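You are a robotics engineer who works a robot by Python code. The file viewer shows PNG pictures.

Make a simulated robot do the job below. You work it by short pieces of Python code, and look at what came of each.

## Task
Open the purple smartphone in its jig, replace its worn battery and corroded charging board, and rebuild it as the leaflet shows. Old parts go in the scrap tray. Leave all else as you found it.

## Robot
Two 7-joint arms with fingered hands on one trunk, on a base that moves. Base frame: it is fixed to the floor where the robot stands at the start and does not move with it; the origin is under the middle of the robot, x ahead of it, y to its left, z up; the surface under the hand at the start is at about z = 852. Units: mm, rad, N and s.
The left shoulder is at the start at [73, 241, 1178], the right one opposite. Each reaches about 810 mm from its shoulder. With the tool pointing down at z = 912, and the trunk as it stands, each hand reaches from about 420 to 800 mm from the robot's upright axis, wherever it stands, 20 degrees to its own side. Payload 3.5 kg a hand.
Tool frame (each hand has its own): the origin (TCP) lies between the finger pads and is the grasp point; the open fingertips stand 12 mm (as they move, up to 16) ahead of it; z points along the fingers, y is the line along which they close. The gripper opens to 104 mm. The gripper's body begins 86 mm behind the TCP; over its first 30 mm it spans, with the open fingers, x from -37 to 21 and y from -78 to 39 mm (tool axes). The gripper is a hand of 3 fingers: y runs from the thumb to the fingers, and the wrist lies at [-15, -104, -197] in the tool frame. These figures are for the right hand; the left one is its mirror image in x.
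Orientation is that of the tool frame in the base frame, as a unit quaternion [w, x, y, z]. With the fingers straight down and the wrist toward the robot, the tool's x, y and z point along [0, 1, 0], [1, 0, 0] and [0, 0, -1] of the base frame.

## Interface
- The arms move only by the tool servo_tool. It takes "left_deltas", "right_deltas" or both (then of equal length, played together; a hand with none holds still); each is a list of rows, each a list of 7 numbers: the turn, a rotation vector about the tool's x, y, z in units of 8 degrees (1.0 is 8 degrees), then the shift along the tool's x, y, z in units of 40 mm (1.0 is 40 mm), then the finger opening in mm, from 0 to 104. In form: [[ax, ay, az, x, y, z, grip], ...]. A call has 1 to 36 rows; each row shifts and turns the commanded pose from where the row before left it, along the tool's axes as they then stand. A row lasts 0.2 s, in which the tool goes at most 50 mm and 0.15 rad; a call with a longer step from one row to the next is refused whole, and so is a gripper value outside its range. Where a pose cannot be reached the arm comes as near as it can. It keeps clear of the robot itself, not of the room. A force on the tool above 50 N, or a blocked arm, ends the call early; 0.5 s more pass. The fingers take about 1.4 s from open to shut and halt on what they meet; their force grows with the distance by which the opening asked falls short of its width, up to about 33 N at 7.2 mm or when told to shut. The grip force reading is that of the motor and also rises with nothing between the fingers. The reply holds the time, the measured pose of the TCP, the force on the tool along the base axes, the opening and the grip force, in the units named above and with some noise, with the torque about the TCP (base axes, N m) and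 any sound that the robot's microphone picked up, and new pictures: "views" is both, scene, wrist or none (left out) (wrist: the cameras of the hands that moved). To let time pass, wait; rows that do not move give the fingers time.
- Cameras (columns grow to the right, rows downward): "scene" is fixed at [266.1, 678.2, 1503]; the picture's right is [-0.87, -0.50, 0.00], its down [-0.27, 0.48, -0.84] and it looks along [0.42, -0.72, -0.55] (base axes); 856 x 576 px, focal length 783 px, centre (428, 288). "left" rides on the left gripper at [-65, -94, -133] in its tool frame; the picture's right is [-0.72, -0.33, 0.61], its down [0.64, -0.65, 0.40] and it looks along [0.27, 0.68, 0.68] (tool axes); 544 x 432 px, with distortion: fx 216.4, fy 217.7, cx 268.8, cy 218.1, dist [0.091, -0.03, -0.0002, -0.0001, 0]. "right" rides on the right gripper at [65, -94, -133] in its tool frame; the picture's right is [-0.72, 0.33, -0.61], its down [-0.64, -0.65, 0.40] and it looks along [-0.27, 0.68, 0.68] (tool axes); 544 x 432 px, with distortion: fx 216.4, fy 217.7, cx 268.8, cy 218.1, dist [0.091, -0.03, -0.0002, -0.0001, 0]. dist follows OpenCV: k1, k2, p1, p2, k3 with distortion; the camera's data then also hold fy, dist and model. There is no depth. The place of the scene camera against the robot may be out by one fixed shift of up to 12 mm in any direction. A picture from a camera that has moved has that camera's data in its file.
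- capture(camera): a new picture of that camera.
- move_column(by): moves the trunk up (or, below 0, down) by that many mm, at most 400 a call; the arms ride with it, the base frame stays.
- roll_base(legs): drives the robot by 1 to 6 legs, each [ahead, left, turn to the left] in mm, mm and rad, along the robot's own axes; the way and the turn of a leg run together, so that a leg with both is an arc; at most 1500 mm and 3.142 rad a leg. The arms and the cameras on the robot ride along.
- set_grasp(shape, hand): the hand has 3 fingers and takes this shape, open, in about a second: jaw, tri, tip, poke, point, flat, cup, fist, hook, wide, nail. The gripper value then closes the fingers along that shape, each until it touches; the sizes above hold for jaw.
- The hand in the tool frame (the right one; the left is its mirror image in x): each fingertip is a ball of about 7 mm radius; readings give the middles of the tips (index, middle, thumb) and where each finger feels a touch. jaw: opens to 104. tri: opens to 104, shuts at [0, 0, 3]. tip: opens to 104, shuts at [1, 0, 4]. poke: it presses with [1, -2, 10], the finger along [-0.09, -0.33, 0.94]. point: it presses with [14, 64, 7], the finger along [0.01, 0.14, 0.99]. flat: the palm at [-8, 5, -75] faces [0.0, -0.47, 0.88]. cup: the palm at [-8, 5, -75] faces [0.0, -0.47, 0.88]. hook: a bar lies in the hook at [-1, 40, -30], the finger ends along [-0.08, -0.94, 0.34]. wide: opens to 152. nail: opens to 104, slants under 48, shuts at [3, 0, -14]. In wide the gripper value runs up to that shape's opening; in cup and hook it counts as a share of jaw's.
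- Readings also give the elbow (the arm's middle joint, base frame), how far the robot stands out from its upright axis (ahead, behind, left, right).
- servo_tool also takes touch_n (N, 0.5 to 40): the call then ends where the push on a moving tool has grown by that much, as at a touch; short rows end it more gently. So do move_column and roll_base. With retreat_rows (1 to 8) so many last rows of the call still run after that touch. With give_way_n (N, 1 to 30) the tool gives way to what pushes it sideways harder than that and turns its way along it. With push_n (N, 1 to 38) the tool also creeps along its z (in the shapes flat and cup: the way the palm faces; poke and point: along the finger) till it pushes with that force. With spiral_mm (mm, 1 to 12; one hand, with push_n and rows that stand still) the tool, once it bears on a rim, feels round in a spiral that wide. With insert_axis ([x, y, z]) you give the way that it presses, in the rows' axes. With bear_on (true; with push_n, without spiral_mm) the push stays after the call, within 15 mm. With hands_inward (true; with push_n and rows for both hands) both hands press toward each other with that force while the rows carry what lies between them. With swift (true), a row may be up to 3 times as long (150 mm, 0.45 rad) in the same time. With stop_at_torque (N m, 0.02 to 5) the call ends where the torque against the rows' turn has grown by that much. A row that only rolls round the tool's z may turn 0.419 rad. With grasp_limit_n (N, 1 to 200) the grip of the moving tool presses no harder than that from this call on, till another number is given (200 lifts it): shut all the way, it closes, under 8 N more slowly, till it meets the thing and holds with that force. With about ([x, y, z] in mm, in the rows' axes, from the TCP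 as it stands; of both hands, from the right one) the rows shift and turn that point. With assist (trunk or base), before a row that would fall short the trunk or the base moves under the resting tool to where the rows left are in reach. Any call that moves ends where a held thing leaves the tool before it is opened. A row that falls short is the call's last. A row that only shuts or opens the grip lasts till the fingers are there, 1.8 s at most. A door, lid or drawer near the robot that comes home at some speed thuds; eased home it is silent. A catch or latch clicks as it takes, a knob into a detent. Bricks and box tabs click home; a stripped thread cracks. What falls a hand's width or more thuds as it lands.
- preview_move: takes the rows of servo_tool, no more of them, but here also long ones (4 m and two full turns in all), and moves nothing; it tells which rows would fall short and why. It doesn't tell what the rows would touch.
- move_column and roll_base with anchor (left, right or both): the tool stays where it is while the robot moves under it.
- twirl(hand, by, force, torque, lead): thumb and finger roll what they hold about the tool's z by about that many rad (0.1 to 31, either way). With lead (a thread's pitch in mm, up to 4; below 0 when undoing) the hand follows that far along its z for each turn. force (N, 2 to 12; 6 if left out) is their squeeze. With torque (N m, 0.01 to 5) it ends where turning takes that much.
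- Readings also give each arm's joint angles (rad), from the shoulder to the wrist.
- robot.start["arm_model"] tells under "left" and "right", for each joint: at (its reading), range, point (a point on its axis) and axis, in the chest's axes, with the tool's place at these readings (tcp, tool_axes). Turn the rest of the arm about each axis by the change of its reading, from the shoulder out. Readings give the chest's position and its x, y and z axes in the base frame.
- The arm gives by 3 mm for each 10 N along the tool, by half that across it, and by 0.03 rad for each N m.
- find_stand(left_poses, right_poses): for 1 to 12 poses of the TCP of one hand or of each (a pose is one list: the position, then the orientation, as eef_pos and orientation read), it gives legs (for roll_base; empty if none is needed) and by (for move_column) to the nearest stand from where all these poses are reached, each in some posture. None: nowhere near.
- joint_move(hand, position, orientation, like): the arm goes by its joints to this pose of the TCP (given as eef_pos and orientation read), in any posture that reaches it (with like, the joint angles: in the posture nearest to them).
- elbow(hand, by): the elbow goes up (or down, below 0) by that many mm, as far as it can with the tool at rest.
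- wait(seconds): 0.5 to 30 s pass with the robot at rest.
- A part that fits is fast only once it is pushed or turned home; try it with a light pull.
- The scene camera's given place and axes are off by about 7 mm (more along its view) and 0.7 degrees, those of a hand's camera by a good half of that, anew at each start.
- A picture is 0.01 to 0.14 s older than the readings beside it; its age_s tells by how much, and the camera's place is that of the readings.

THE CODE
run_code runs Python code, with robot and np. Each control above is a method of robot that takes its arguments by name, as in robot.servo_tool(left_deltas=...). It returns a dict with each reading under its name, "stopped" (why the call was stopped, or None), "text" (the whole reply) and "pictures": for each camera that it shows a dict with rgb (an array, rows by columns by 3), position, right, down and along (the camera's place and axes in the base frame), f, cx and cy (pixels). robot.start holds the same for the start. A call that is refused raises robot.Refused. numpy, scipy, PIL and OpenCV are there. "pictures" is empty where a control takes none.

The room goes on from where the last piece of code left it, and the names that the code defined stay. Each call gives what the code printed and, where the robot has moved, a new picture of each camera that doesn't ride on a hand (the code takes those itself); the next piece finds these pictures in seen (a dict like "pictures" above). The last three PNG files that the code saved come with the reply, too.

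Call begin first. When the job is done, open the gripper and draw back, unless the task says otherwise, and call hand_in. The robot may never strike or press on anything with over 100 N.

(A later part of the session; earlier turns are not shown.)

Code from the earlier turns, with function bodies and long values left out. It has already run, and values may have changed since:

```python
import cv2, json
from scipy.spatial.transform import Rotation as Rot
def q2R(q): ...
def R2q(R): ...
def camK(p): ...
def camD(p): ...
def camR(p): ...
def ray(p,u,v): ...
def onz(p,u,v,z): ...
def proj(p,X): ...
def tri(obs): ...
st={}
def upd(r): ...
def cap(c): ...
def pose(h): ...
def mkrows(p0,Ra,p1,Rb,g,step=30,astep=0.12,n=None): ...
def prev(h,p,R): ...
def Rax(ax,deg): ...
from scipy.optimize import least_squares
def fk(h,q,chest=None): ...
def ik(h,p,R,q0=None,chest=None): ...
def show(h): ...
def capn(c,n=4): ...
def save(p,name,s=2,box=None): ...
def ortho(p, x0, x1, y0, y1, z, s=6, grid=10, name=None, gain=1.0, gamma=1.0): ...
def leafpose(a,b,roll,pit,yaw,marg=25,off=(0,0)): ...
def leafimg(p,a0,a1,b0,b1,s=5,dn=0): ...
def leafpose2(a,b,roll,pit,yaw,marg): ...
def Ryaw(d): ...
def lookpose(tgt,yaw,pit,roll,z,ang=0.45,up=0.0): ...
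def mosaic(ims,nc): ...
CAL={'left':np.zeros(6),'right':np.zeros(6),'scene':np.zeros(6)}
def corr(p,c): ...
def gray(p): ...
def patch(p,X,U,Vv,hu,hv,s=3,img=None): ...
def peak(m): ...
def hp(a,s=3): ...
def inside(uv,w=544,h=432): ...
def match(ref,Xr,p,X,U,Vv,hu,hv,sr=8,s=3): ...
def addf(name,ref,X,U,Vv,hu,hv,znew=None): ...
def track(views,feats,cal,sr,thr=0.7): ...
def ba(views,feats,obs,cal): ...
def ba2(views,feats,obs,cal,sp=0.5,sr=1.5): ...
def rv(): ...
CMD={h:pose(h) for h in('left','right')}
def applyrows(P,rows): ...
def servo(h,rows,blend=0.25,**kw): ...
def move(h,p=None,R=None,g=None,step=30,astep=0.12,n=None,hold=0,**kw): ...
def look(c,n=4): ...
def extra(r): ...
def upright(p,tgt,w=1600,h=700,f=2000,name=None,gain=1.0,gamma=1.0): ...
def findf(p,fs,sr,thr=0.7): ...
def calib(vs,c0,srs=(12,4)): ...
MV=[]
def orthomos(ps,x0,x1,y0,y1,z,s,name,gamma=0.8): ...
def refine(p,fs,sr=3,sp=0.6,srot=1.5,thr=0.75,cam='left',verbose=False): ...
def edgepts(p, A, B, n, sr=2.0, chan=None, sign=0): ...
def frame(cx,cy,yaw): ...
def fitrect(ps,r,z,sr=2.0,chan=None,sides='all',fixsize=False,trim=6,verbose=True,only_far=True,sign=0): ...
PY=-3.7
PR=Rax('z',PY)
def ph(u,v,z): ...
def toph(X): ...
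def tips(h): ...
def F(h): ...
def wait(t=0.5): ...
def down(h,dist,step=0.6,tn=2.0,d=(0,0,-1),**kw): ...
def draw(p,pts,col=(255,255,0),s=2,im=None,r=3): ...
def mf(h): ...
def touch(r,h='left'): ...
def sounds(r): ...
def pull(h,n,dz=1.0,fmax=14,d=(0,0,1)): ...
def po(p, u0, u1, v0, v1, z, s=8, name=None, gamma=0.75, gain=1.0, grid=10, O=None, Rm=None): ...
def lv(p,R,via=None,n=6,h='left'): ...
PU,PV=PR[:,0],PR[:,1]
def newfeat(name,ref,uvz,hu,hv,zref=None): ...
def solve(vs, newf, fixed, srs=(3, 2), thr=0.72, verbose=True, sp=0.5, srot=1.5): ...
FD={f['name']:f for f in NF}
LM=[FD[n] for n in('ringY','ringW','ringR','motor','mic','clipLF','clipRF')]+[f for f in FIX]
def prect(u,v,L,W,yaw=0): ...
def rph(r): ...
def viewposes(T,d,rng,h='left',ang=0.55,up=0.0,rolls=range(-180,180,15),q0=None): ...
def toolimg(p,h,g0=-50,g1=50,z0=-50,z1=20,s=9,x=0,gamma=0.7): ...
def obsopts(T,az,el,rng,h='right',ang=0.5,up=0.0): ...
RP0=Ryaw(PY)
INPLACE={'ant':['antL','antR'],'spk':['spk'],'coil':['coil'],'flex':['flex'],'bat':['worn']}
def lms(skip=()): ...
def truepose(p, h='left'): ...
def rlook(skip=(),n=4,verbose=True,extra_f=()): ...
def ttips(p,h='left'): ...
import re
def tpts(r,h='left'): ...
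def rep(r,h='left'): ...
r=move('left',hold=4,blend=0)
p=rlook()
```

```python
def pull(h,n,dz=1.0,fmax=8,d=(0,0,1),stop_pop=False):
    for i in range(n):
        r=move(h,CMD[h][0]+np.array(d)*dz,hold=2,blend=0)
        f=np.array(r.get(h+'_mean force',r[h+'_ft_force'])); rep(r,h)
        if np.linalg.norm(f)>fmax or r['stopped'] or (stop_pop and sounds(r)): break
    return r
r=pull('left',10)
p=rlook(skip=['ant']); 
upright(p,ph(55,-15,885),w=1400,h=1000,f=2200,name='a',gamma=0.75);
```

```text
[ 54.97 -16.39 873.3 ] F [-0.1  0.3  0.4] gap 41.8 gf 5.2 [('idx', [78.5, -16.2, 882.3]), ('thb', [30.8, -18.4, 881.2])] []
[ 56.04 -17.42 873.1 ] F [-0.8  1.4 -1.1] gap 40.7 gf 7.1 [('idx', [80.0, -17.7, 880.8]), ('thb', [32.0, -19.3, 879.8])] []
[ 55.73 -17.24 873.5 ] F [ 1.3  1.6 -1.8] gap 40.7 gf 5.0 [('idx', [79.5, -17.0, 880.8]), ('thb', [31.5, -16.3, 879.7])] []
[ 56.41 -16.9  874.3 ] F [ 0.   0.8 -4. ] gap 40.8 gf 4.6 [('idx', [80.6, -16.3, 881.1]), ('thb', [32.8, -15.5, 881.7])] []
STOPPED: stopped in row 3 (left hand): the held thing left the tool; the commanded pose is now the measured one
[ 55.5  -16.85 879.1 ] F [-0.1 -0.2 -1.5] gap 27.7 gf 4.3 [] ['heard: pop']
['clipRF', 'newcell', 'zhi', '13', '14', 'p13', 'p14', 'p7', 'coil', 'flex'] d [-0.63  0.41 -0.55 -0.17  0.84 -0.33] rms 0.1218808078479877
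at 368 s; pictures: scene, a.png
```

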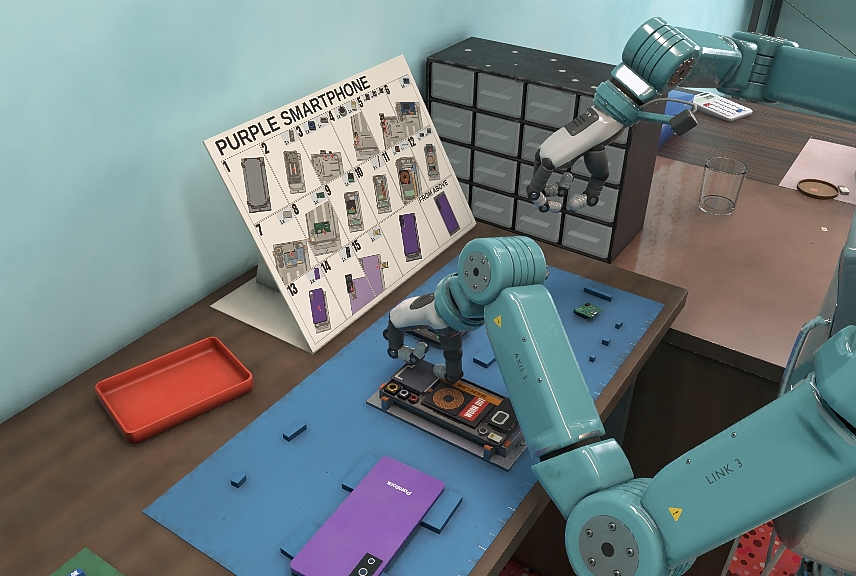

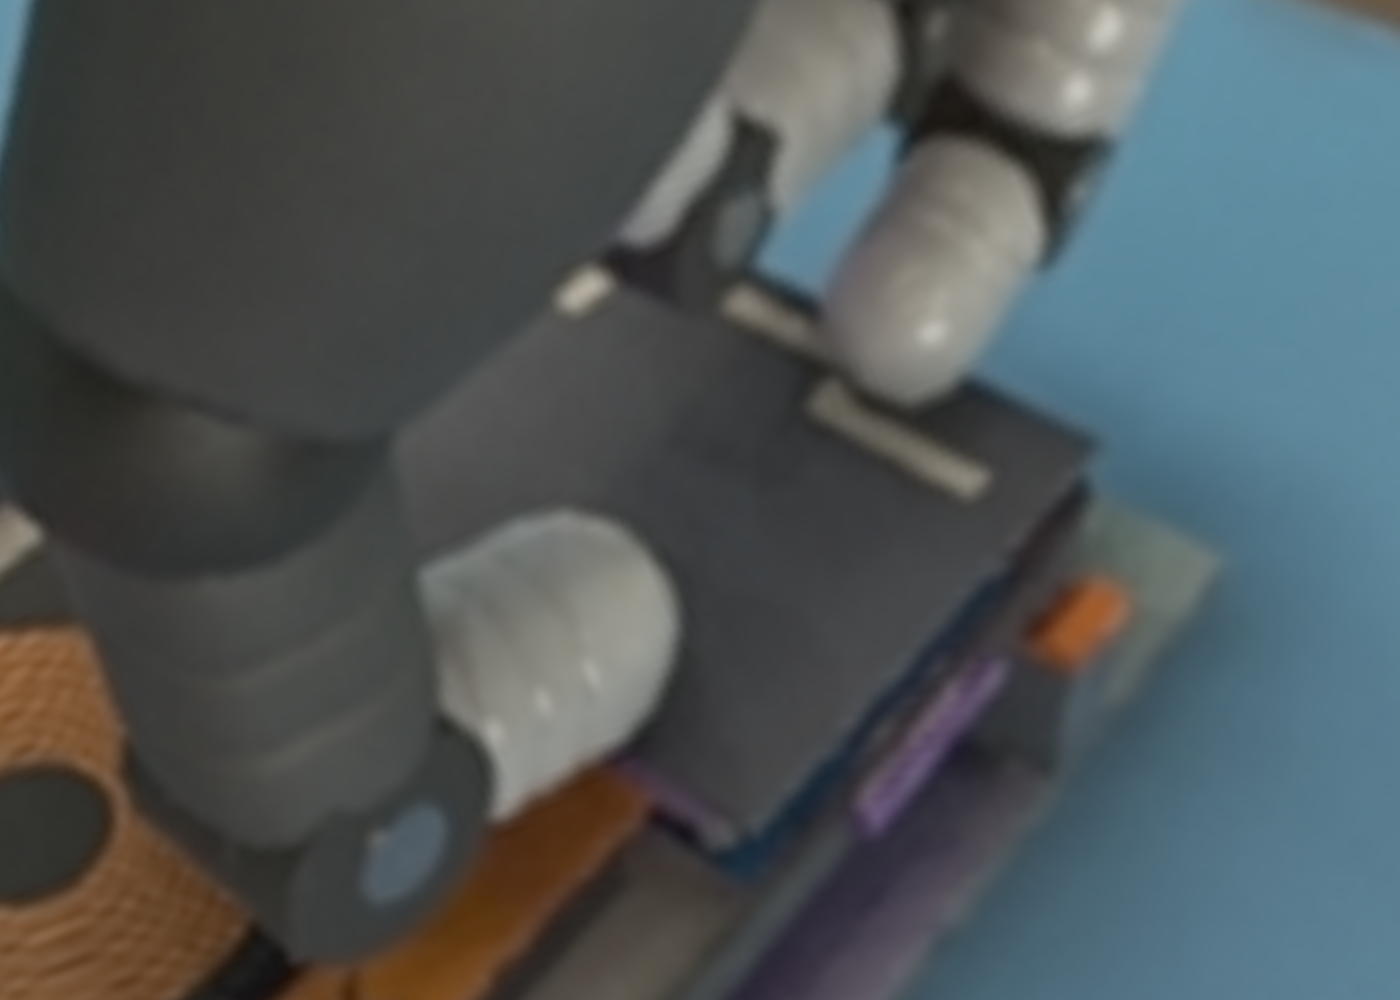

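```python
r=move('left',hold=2); rep(r)
r=move('left',CMD['left'][0]+[0,0,25],step=8,hold=1); rep(r)
def views(specs,skip=(),n=5,g=None):
    out=[]
    for tgt,yaw,pit,roll,z,ang,up in specs:
        p,R=lookpose(tgt,yaw,pit,roll,z,ang,up=up)
        if ik('left',p,R)[1]>2: print('unreach',p); continue
        move('left',p+[0,0,10],R,g=g,step=25); move('left',p,R,step=10,hold=2)
        out.append(refine(look('left',n),lms(skip),sr=3))
    return out
def partpose(vs,fs,x0=None,sr=5,thr=0.6,tilt=True,verbose=True,it=2):
    # rigid offset (du,dv,dz,rot u,rot v,yaw) of a part from its reference features
    C=np.mean([f['X'] for f in fs],0); x=np.zeros(6) if x0 is None else np.array(x0,float)
    def T(x,X): return C+PR@x[:3]+(X-C)@(PR@Rot.from_rotvec(np.radians(x[3:])).as_matrix()@PR.T).T
    for k in range(it):
        ob=[]
        Rm=PR@Rot.from_rotvec(np.radians(x[3:])).as_matrix()@PR.T
        for v in vs:
            for f in fs:
                Tm,_=patch(f['refp'],f['X'],f['U'],f['V'],f['hu']+6,f['hv']+6,3);Tm=hp(Tm)[18:-18,18:-18]
                X=T(x,f['X']);U,Vv=Rm@f['U'],Rm@f['V']
                I,_=patch(v,X,U,Vv,f['hu']+sr,f['hv']+sr,3);pk=peak(cv2.matchTemplate(hp(I),Tm,cv2.TM_CCOEFF_NORMED))
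                if pk and pk[2]>thr:
                    Y=X+U*(pk[0]/3-sr)+Vv*(pk[1]/3-sr)
                    if inside(patch(v,Y,U,Vv,f['hu'],f['hv'],1)[1]): ob.append((v,f,proj(v,Y),pk[2]))
        if not ob: print('part not found'); return None
        xs=x.copy()
        w=np.array([.01,.01,.05,.1,.1,.02]) if tilt else np.array([.01,.01,100,100,100,.02])
        ss=least_squares(lambda y:np.concatenate([(proj(v,T(y,f['X']))-uv)/0.2 for v,f,uv,_ in ob]+[(y-(xs if tilt else np.array(x0 if x0 is not None else np.zeros(6))))*w]),x,loss='soft_l1');x=ss.x;sr=min(sr,2)
    if verbose: print('offset',x,'n',len(ob),'rms',(np.sqrt((ss.fun[:-6]**2).mean())*0.2).round(2),'ncc',np.round([o[3] for o in ob],2))
    return x
W=views([(ph(55,-5,882),0,0,0,905,.6,-.2),(ph(55,-5,882),-70,0,0,905,.5,-.1),(ph(55,-5,882),-10,15,0,915,.35,0)],skip=['ant'],g=20)
x=partpose(W,[FD['antL'],FD['antR']])
save(np.hstack([po(w,10,100,-48,48,882.5+x[2],6.5) for w in W]),'a',1)
```

```text
[ 55.4  -16.86 879.  ] F [-0.   0.3  0. ] gap 25.1 gf 0.1 [] []
[ 57.34 -15.83 903.6 ] F [-0.2  0.3  0.9] gap 25.5 gf 0.1 [] []
offset [ 2.47 -0.34  0.12 -0.65 -0.   -1.55] n 6 rms 0.03 ncc [1.   1.   1.   1.   0.98 0.98]
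at 378 s; pictures: scene, a.png
```

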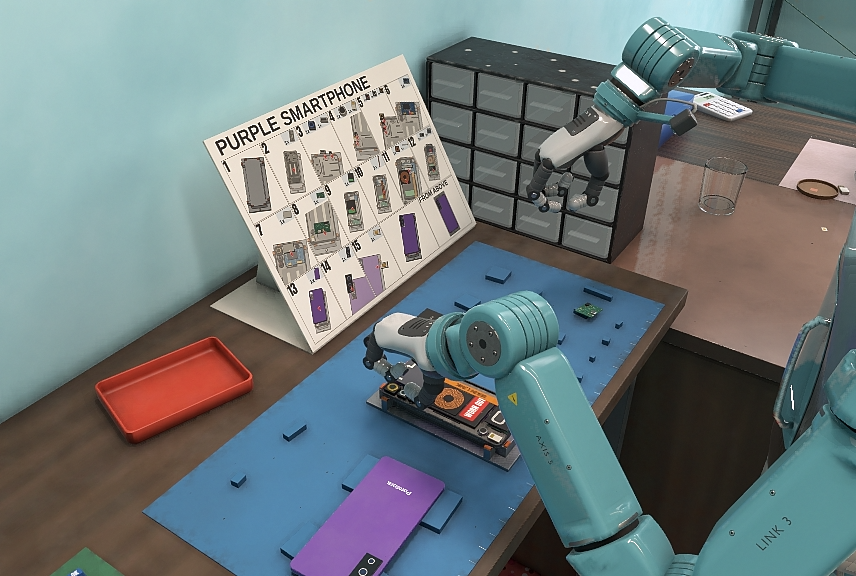

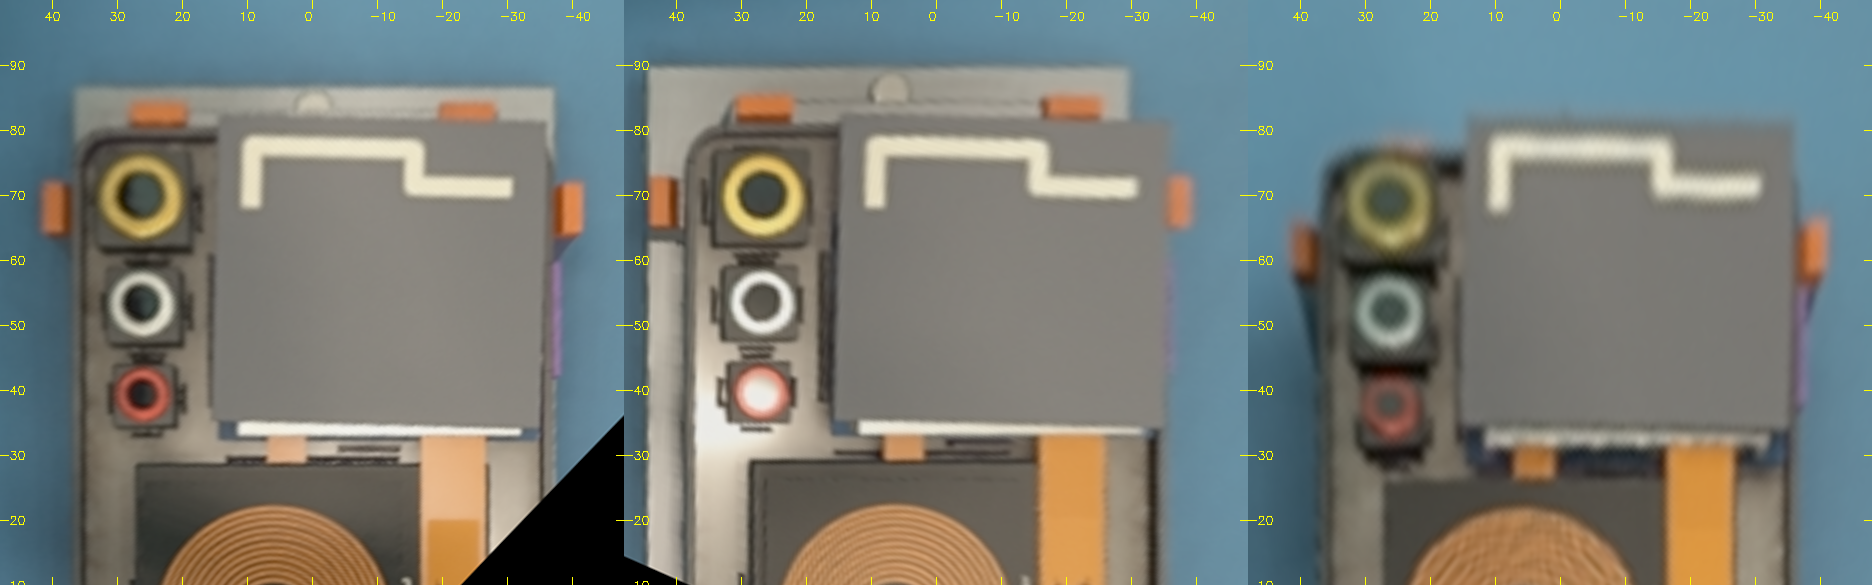

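```python
def settle(target,R,skip=(),tol=0.35,maxit=4,axes=(1,1,1),extra_f=(),verbose=True):
    # closed loop on the camera-refined tool pose
    for i in range(maxit+1):
        p=rlook(skip,n=3,verbose=False,extra_f=extra_f); pt,Rt=truepose(p); e=(np.array(target)-pt)*np.array(axes)
        if verbose: print('  err',PR.T@e,'rot',np.degrees(Rot.from_matrix(R@Rt.T).as_rotvec()))
        if np.abs(e).max()<tol or i==maxit: return p
        move('left',CMD['left'][0]+e*0.9,None,hold=2,blend=0)
Rg=Ryaw(PY-90-1.55)
move('left',ph(44,-10,915),Rg,g=48,hold=2)
move('left',ph(44.3,-10,880),step=8,hold=2); show('left')
p=settle(ph(44.3,-10,879),Rg,skip=['ant'],axes=(1,1,0.5)); print([toph(t) for t in ttips(p)])
upright(p,ph(50,-10,882),w=1400,h=1000,f=2200,name='a',gamma=0.75);
```

```text
left pos [623.4, 50.9, 880.4] q [-0.001, 0.999, -0.047, 0.001] F [0.6, 0.0, -0.7] M [-0.03, 0.0, 0.04] gap 48.9 gf 0.0 tips [[-1.2, 31.0, -13.7], [9.6, -4.8, -47.3], [-0.6, -30.9, -14.0]] j [0.986, 0.398, -0.536, 1.312, 1.307, -1.674, -1.14]
  err [-0.2   0.48 -0.45] rot [-0.12  0.14  0.16]
  err [ 0.68 -1.65 -0.01] rot [-0.15  0.02  0.13]
  err [-0.53  1.23 -0.46] rot [-0.06  0.    0.18]
  err [-0.05  0.3   0.49] rot [-0.11 -0.01  0.12]
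  err [-0.06 -1.16 -1.35] rot [-0.07  0.01  0.16]
[array([ 42.23, -39.8 , 895.37]), array([ 54.09,  -4.38, 929.01]), array([ 44.68,  22.05, 895.74])]
at 386 s; pictures: scene, a.png
```

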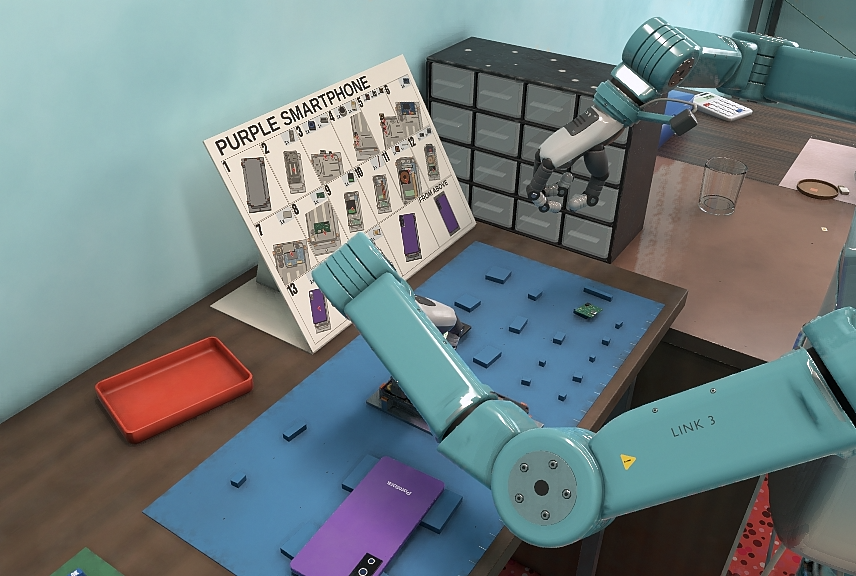

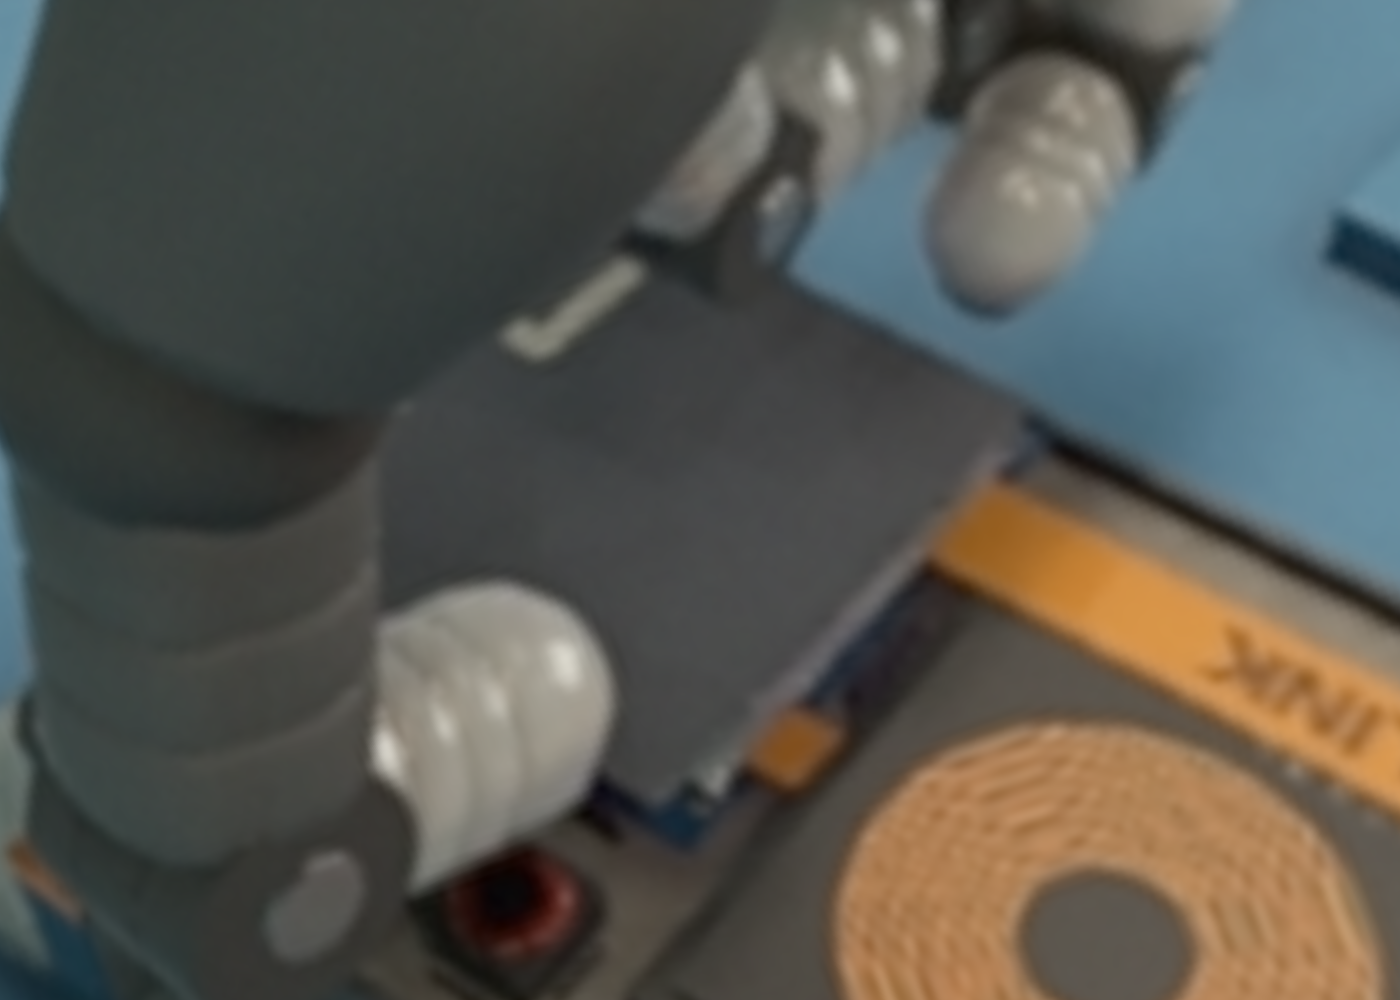

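```python
base=CMD['left'][0].copy(); base[2]=882
for k,dv in enumerate([0,0,0,0,0.5,1.0,1.5,1.5]):
    b=base+PV*dv
    move('left',b+[0,0,12],step=6,blend=0); r=move('left',b,step=2,hold=2,blend=0)
    p=rlook(['ant'],n=2,verbose=False); pt,Rt=truepose(p)
    print(dv,'read',PR.T@(pose('left')[0]-b),'cam',PR.T@(pt-b),st['left_joint angles'],st['chest position'])
```

```text
0 read [ 0.25  0.24 -0.5 ] cam [-0.21  0.5  -0.48] [0.988, 0.398, -0.534, 1.307, 1.309, -1.676, -1.143] [143.8, -105.2, 1181.8]
0 read [-0.37  0.6  -0.6 ] cam [-1.16  0.69 -1.14] [0.991, 0.396, -0.534, 1.306, 1.307, -1.674, -1.141] [143.8, -105.2, 1181.8]
0 read [-0.06  0.42 -2.2 ] cam [-0.59  0.58 -2.24] [0.99, 0.396, -0.534, 1.304, 1.307, -1.676, -1.145] [143.9, -105.2, 1181.8]
0 read [-0.15  0.31 -0.3 ] cam [-0.22  0.47 -0.73] [0.988, 0.398, -0.532, 1.311, 1.309, -1.676, -1.14] [143.8, -105.2, 1181.8]
0.5 read [ 0.72  1.77 -1.5 ] cam [ 0.34  2.37 -1.62] [0.988, 0.398, -0.532, 1.307, 1.309, -1.676, -1.143] [143.8, -105.2, 1181.8]
1.0 read [0.65 0.87 0.2 ] cam [0.88 0.49 0.54] [0.99, 0.4, -0.532, 1.306, 1.309, -1.677, -1.145] [143.8, -105.2, 1181.8]
1.5 read [0.71 0.97 0.2 ] cam [ 0.37  1.05 -0.77] [0.99, 0.401, -0.531, 1.309, 1.311, -1.679, -1.143] [143.8, -105.2, 1181.8]
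1.5 read [ 1.08  1.5  -1.3 ] cam [ 1.5   0.24 -1.23] [0.991, 0.4, -0.531, 1.302, 1.309, -1.679, -1.148] [143.8, -105.2, 1181.8]
at 407 s; pictures: scene
```

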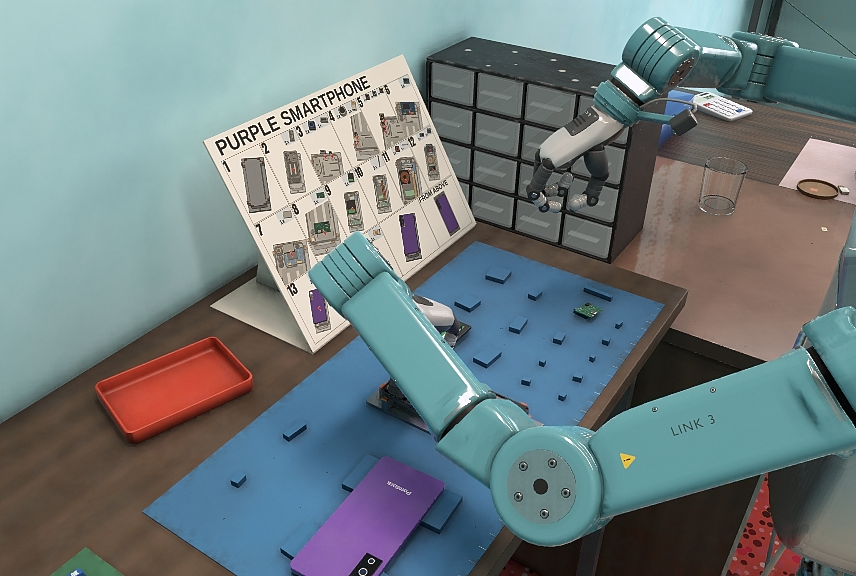

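```python
move('left',ph(44.3,-10,886),step=4,blend=0)
r=move('left',ph(44.3,-10,877.5),step=2,hold=2,blend=0); p=rlook(['ant'],verbose=False); print(toph(truepose(p)[0]))
r=move('left',ph(44.3,-10,874.2),step=0.6,touch_n=2,blend=0); r=move('left',hold=3,blend=0); rep(r)
p=rlook(['ant']); print(toph(truepose(p)[0]),[toph(t) for t in ttips(p)])
upright(p,ph(50,-10,882),w=1400,h=1000,f=2200,name='a',gamma=0.75);
```

```text
[ 44.53  -8.26 876.27]
[ 45.94  -8.45 872.5 ] F [0.  0.1 0.4] gap 48.9 gf 0.1 [('thb', [50.1, 25.4, 878.6])] []
['motor', 'mic', 'spk', 'coil', 'flex', 'worn'] d [ 1.16  0.04 -0.72  0.01 -1.34  0.08] rms 0.08382357016914913
[ 44.8   -7.43 872.12] [array([ 42.72, -38.43, 885.73]), array([ 54.48,  -3.04, 919.45]), array([ 45.05,  23.43, 886.21])]
at 411 s; pictures: scene, a.png
```

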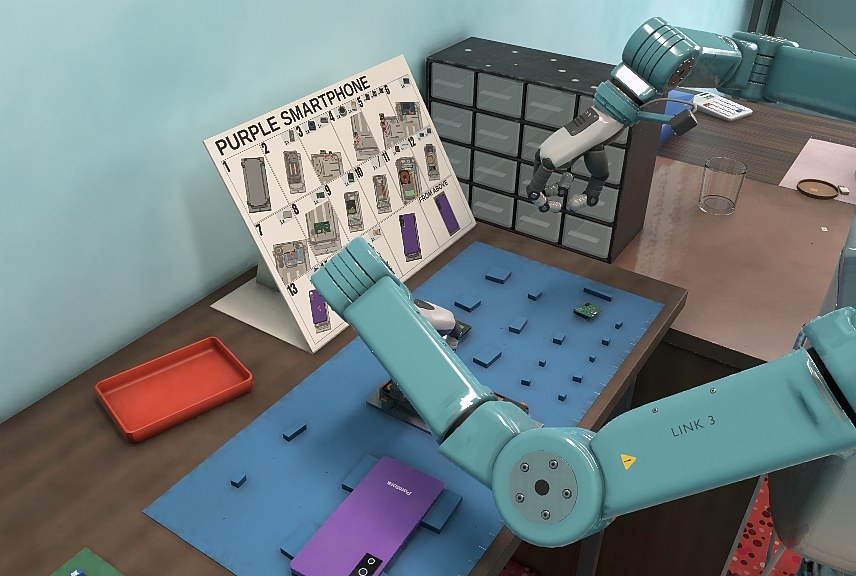

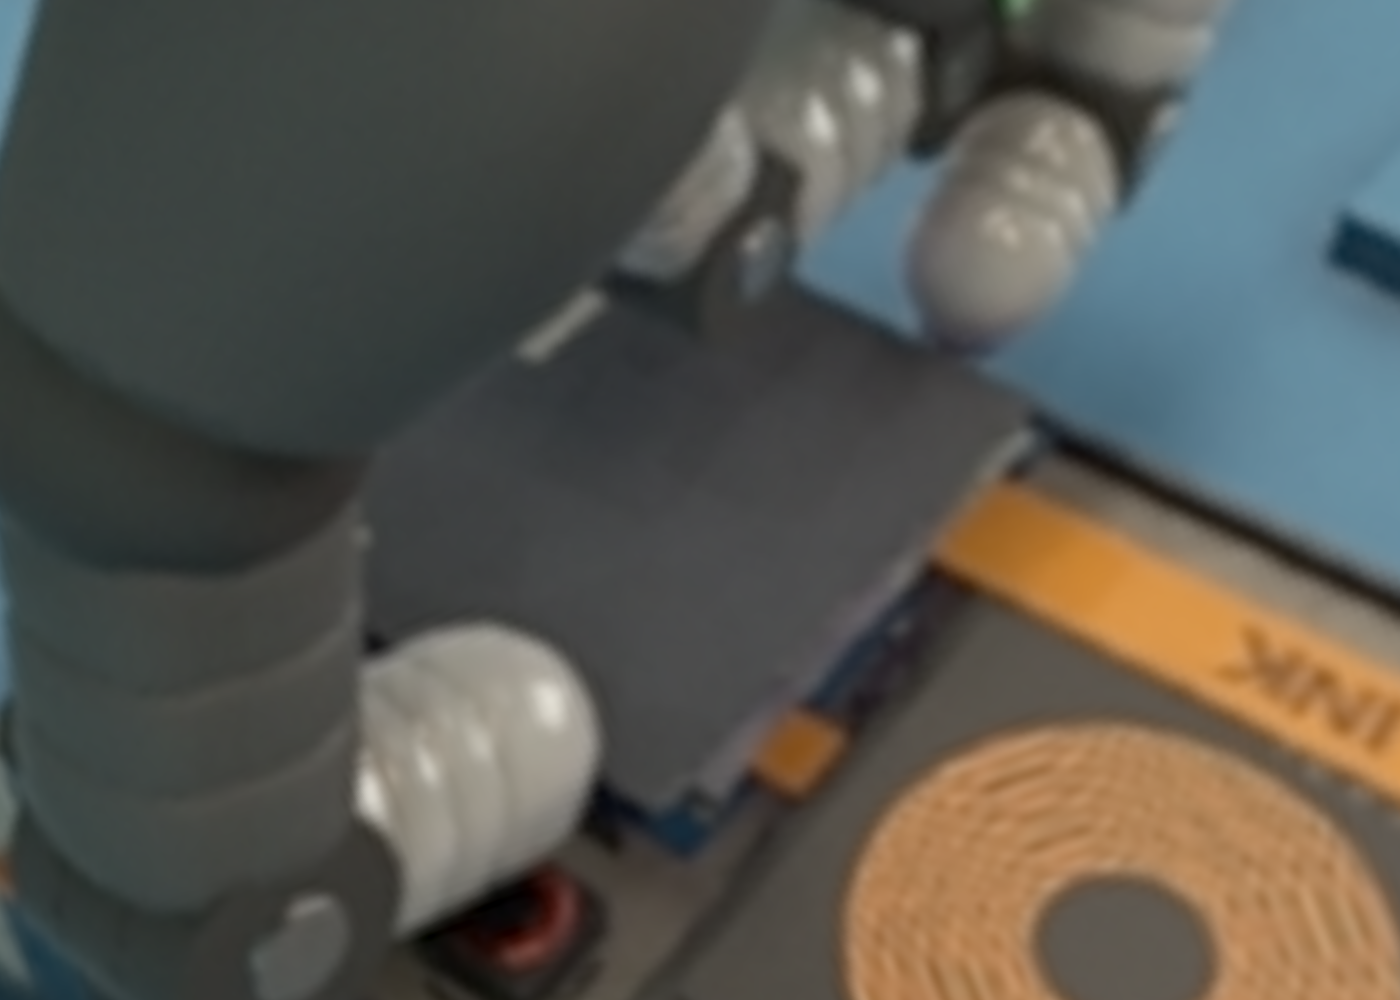

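```python
r=move('left',CMD['left'][0]+PR@np.array([-0.5,-2.3,1.2]),step=1,hold=2,blend=0); rep(r)
p=rlook(['ant'],verbose=False); print(toph(truepose(p)[0]))
r=move('left',g=25,hold=4,grasp_limit_n=10,blend=0); rep(r); print(st['left_fingertips'])
r=pull('left',5,1.2,fmax=5)
p=rlook(['ant']); print(toph(truepose(p)[0]))
upright(p,ph(50,-10,885),w=1400,h=1000,f=2200,name='a',gamma=0.75);
```

```text
[ 44.12 -11.28 875.7 ] F [ 0.1  0.  -0.3] gap 48.1 gf 0.0 [] []
[ 43.54 -11.3  875.48]
[ 44.2  -10.97 875.8 ] F [-0.2  1.   0.4] gap 43.6 gf 10.1 [('idx', [47.2, -36.9, 882.9]), ('thb', [48.1, 14.4, 881.3])] []
[[-1.6, 29.8, -13.0], [9.3, -4.1, -56.1], [-1.4, -30.4, -14.2]]
[ 43.89 -10.89 878.3 ] F [-0.1 -0.1 -0.4] gap 43.6 gf 10.2 [('idx', [47.7, -37.8, 885.1]), ('thb', [47.8, 14.3, 885.0])] []
[ 45.22 -11.21 876.8 ] F [0.  0.1 0.1] gap 43.6 gf 10.3 [('idx', [48.4, -37.4, 883.5]), ('thb', [48.1, 13.8, 882.4])] []
[ 44.95 -11.72 877.9 ] F [-0.1 -0.5  0.3] gap 43.6 gf 10.0 [('idx', [48.3, -37.8, 885.0]), ('thb', [48.9, 12.7, 883.5])] []
[ 44.4  -10.96 879.8 ] F [-0.4  0.2 -0.1] gap 43.6 gf 10.1 [('idx', [47.5, -37.6, 886.7]), ('thb', [48.0, 13.5, 886.5])] []
[ 43.73 -11.4  880.5 ] F [-0.  0. -0.] gap 43.6 gf 10.0 [('idx', [47.6, -37.9, 887.4]), ('thb', [47.6, 13.1, 886.3])] []
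['motor', 'mic', 'spk', 'coil', 'flex', 'worn'] d [ 0.51 -0.06  0.03 -0.05 -0.53  0.21] rms 0.07550345810156245
[ 43.26 -11.26 880.14]
at 417 s; pictures: scene, a.png
```

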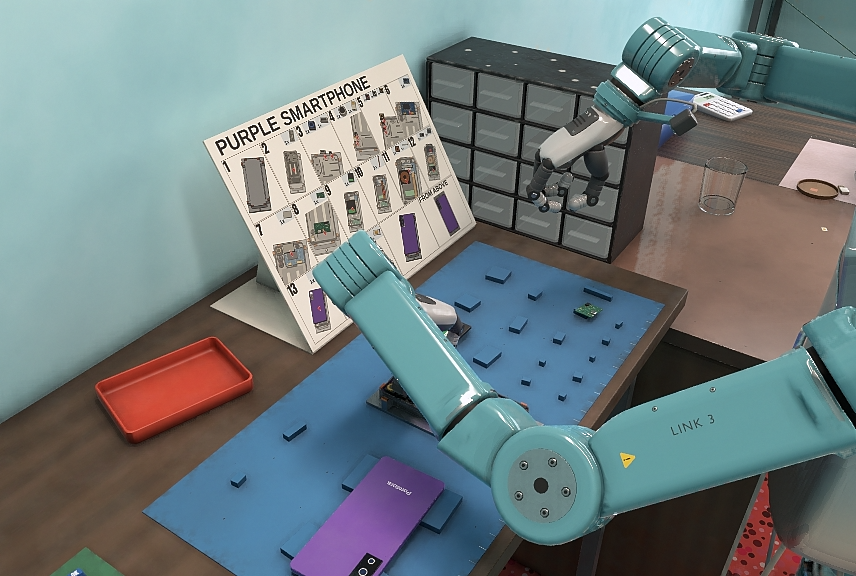

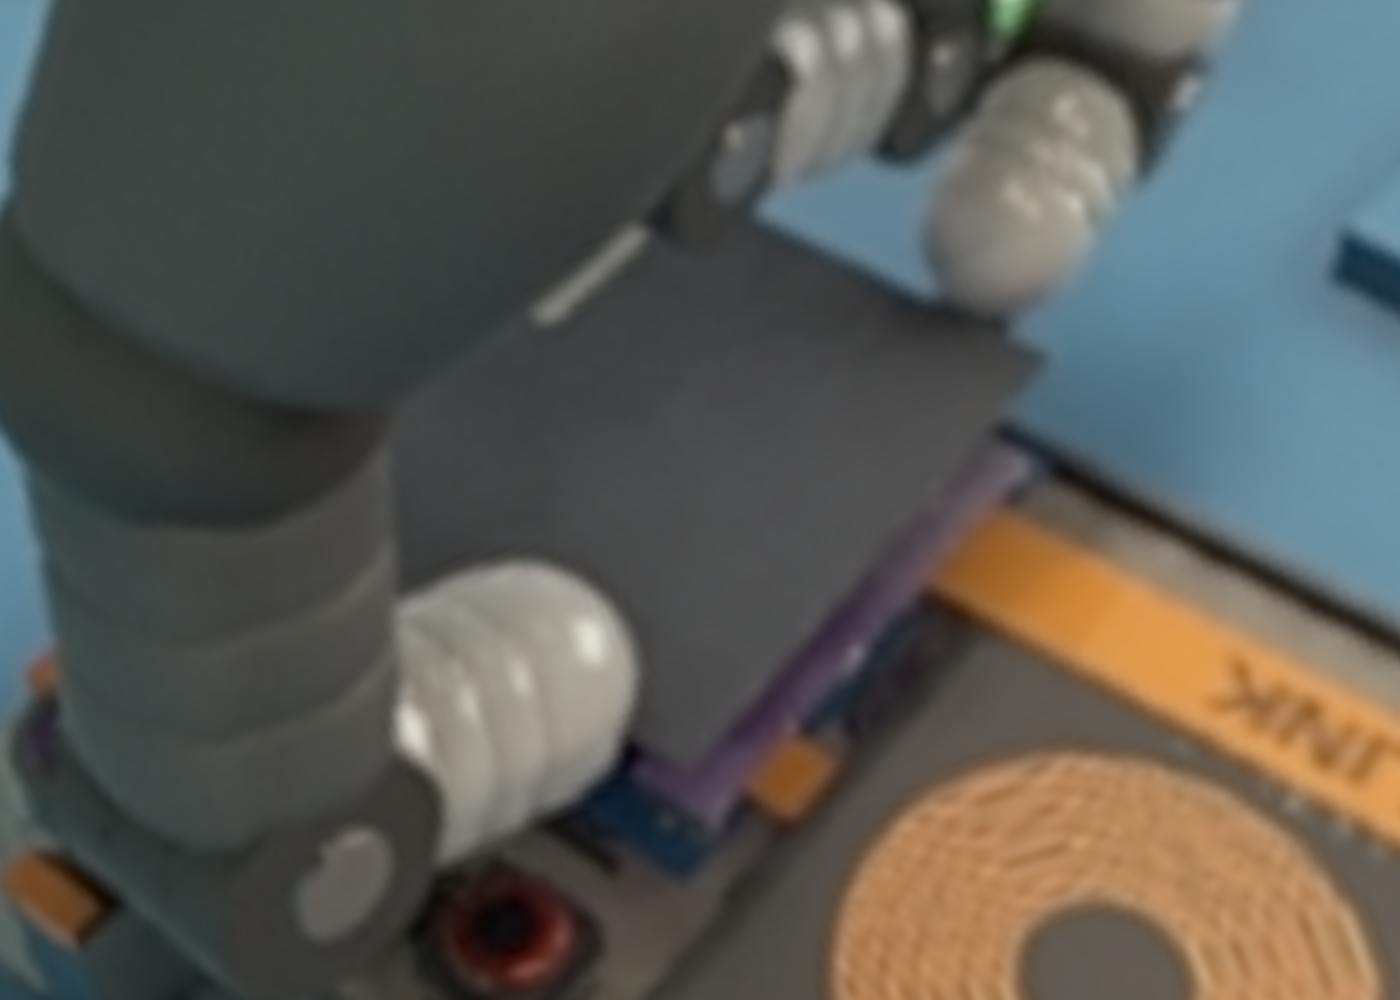

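```python
r=move('left',CMD['left'][0]+[0,0,8],step=2,hold=3,blend=0); rep(r)
p1=rlook(['ant']); 
r=move('left',CMD['left'][0]+[0,0,12],step=3,hold=3,blend=0); rep(r)
p2=rlook(['ant']); 
save(np.hstack([p1['rgb'][150:380,180:440],p2['rgb'][150:380,180:440]]),'a',3.5)
Sv=capn('scene',3); save(Sv,'b',5,(350,320,560,460))
```

```text
[ 45.14 -11.61 888.2 ] F [-0.3 -0.2 -0.2] gap 43.6 gf 10.7 [('idx', [48.7, -38.1, 895.3]), ('thb', [48.6, 13.4, 894.0])] []
['motor', 'mic', '13', 'spk', 'coil', 'flex', 'worn'] d [-0.16 -0.17  0.76  0.17  1.53 -0.73] rms 0.08805972623033559
[ 45.52  -9.68 899.9 ] F [ 0.2 -0.2  0. ] gap 43.8 gf 10.3 [('idx', [48.8, -35.8, 906.6]), ('thb', [49.3, 14.7, 906.6])] []
['motor', 'mic', '13', 'p13', 'spk', 'coil', 'flex', 'worn'] d [ 0.04  0.16  0.11  0.86  1.04 -0.25] rms 0.09688510621502087
at 421 s; pictures: scene, a.png, b.png
```

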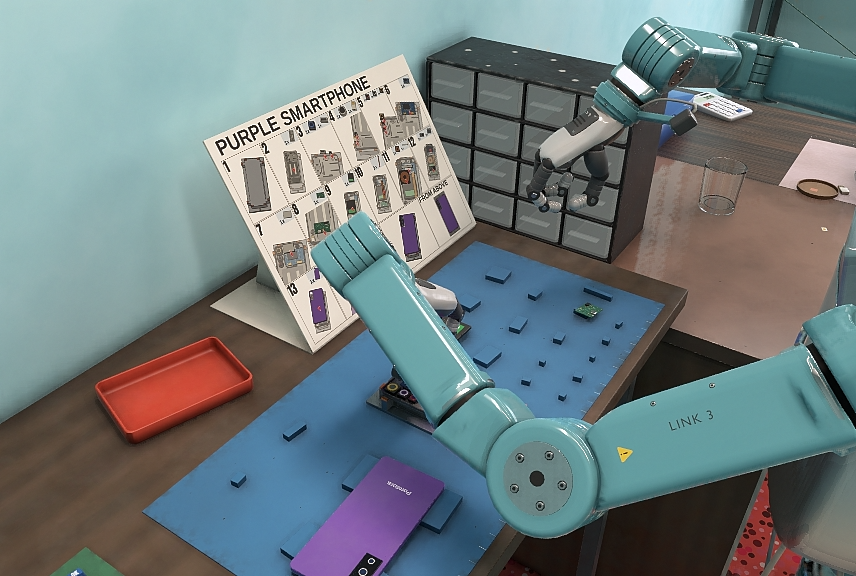

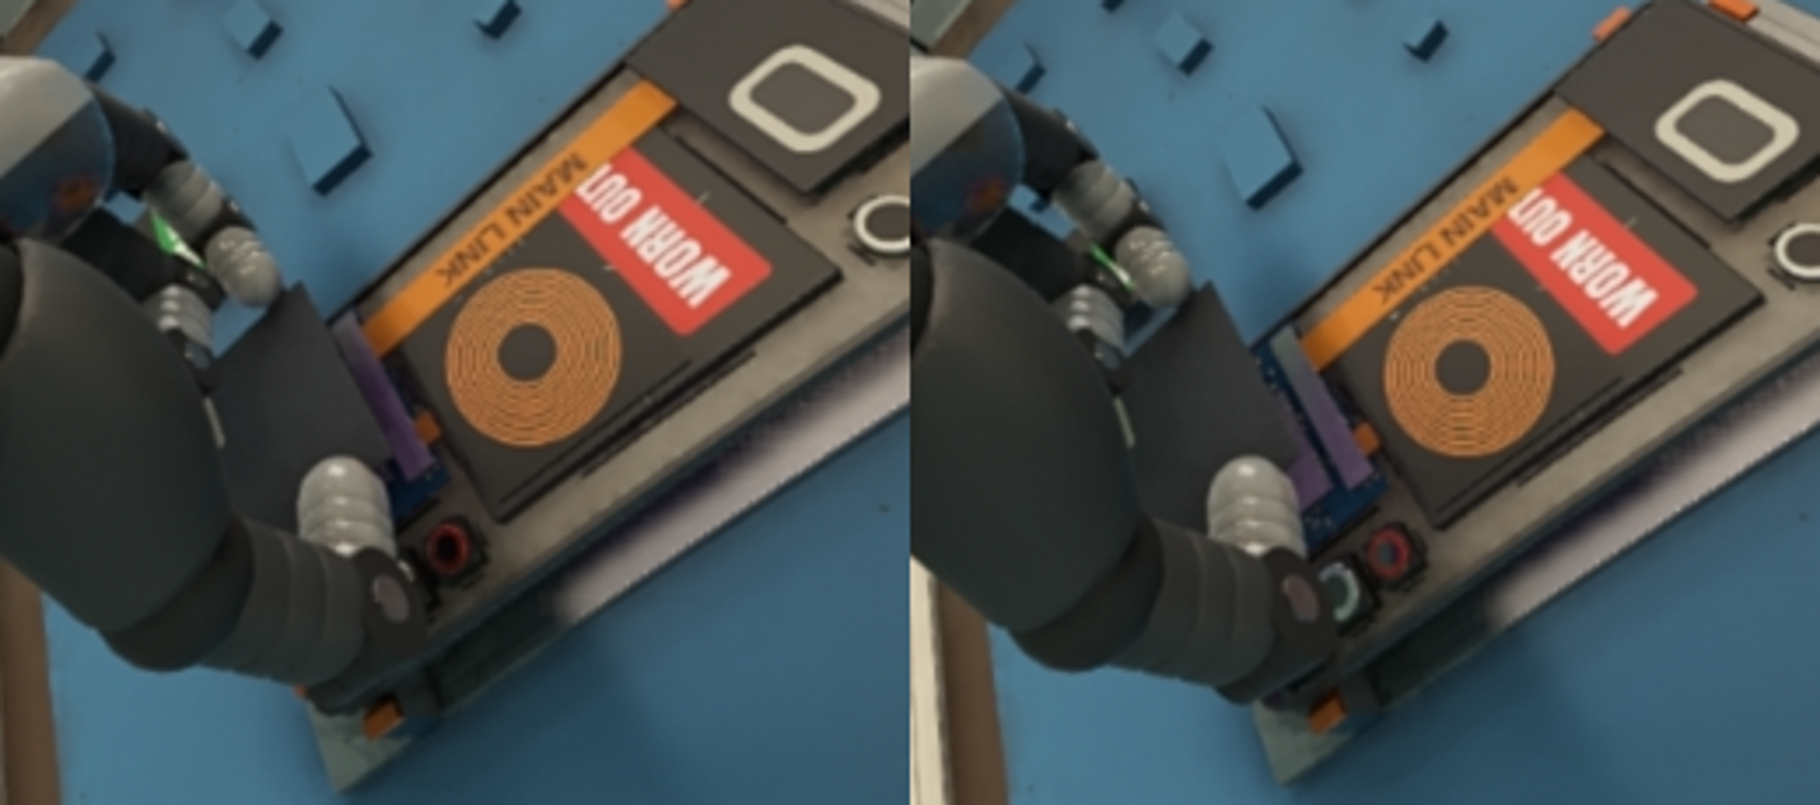

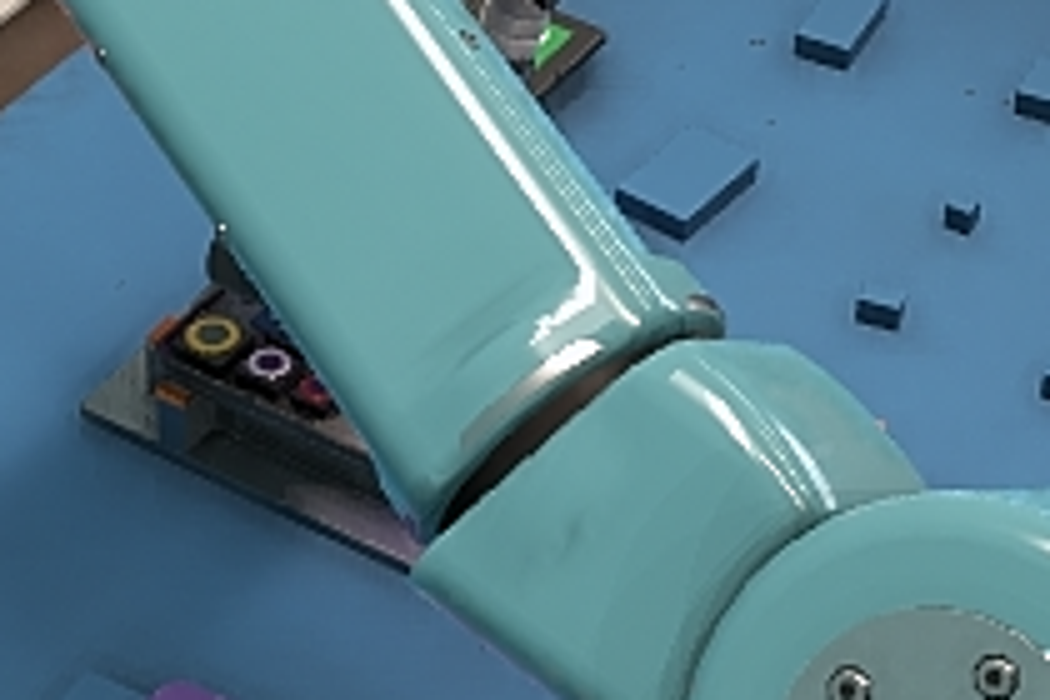

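```python
for p,R in [([450,-400,1100],Ryaw(20)),([480,-380,1130],Ryaw(30)),([430,-420,1080],Ryaw(30)),([500,-400,1150],Rax('y',-20)@Ryaw(0))]:
    q,e=ik('right',np.array(p,float),R); print(p,round(e,1),q)
for p,yw in [((667,-237,855),0),((667,-237,855),-30),((667,-237,855),-60),((672,-146,855),0),((672,-146,855),-90),((592,-52,855),-90),((589,-136,855),-90),((515,-270,855),-90),((518,-217,858),0)]:
    q,e=ik('left',np.array(p,float),Ryaw(yw)); print(p,yw,round(e,1),q)
a=[ortho(MV[k],500,720,-290,-10,860.7,3.3,grid=20,gamma=0.8) for k in(3,4,5)]
save(mosaic(a,2),'a',1)
```

```text
[450, -400, 1100] 0.2 [ 1.73  1.57 -1.03  2.46  1.65 -1.37  0.59]
[480, -380, 1130] 0.0 [ 1.71  1.39 -0.95  2.29  1.72 -1.44  0.43]
[430, -420, 1080] 0.2 [ 1.76  1.75 -1.16  2.45  1.78 -1.23  0.24]
[500, -400, 1150] 11.9 [ 1.73  1.47 -0.94  2.51  1.26 -1.45  1.04]
(667, -237, 855) 0 0.1 [ 1.33 -0.3  -1.41  0.87  0.5  -1.29  1.25]
(667, -237, 855) -30 0.0 [ 1.07 -0.25 -0.9   1.01  0.32 -1.18  0.41]
(667, -237, 855) -60 0.0 [ 1.13 -0.25 -0.79  0.83  0.72 -1.1  -0.33]
(672, -146, 855) 0 0.0 [ 0.89 -0.19 -0.74  1.28 -0.07 -1.48  0.76]
(672, -146, 855) -90 0.0 [ 1.23 -0.12 -0.69  0.66  1.12 -1.33 -1.11]
(592, -52, 855) -90 0.0 [ 0.88  0.25 -0.62  1.47  1.13 -1.53 -0.87]
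(589, -136, 855) -90 0.0 [ 0.93  0.06 -0.71  1.36  1.03 -1.47 -0.79]
(515, -270, 855) -90 0.0 [ 0.88 -0.21 -0.88  1.34  0.81 -1.39 -0.55]
(518, -217, 858) 0 0.0 [ 0.68 -0.25 -1.06  1.64 -0.23 -1.8   1.01]
at 421 s; pictures: a.png
```

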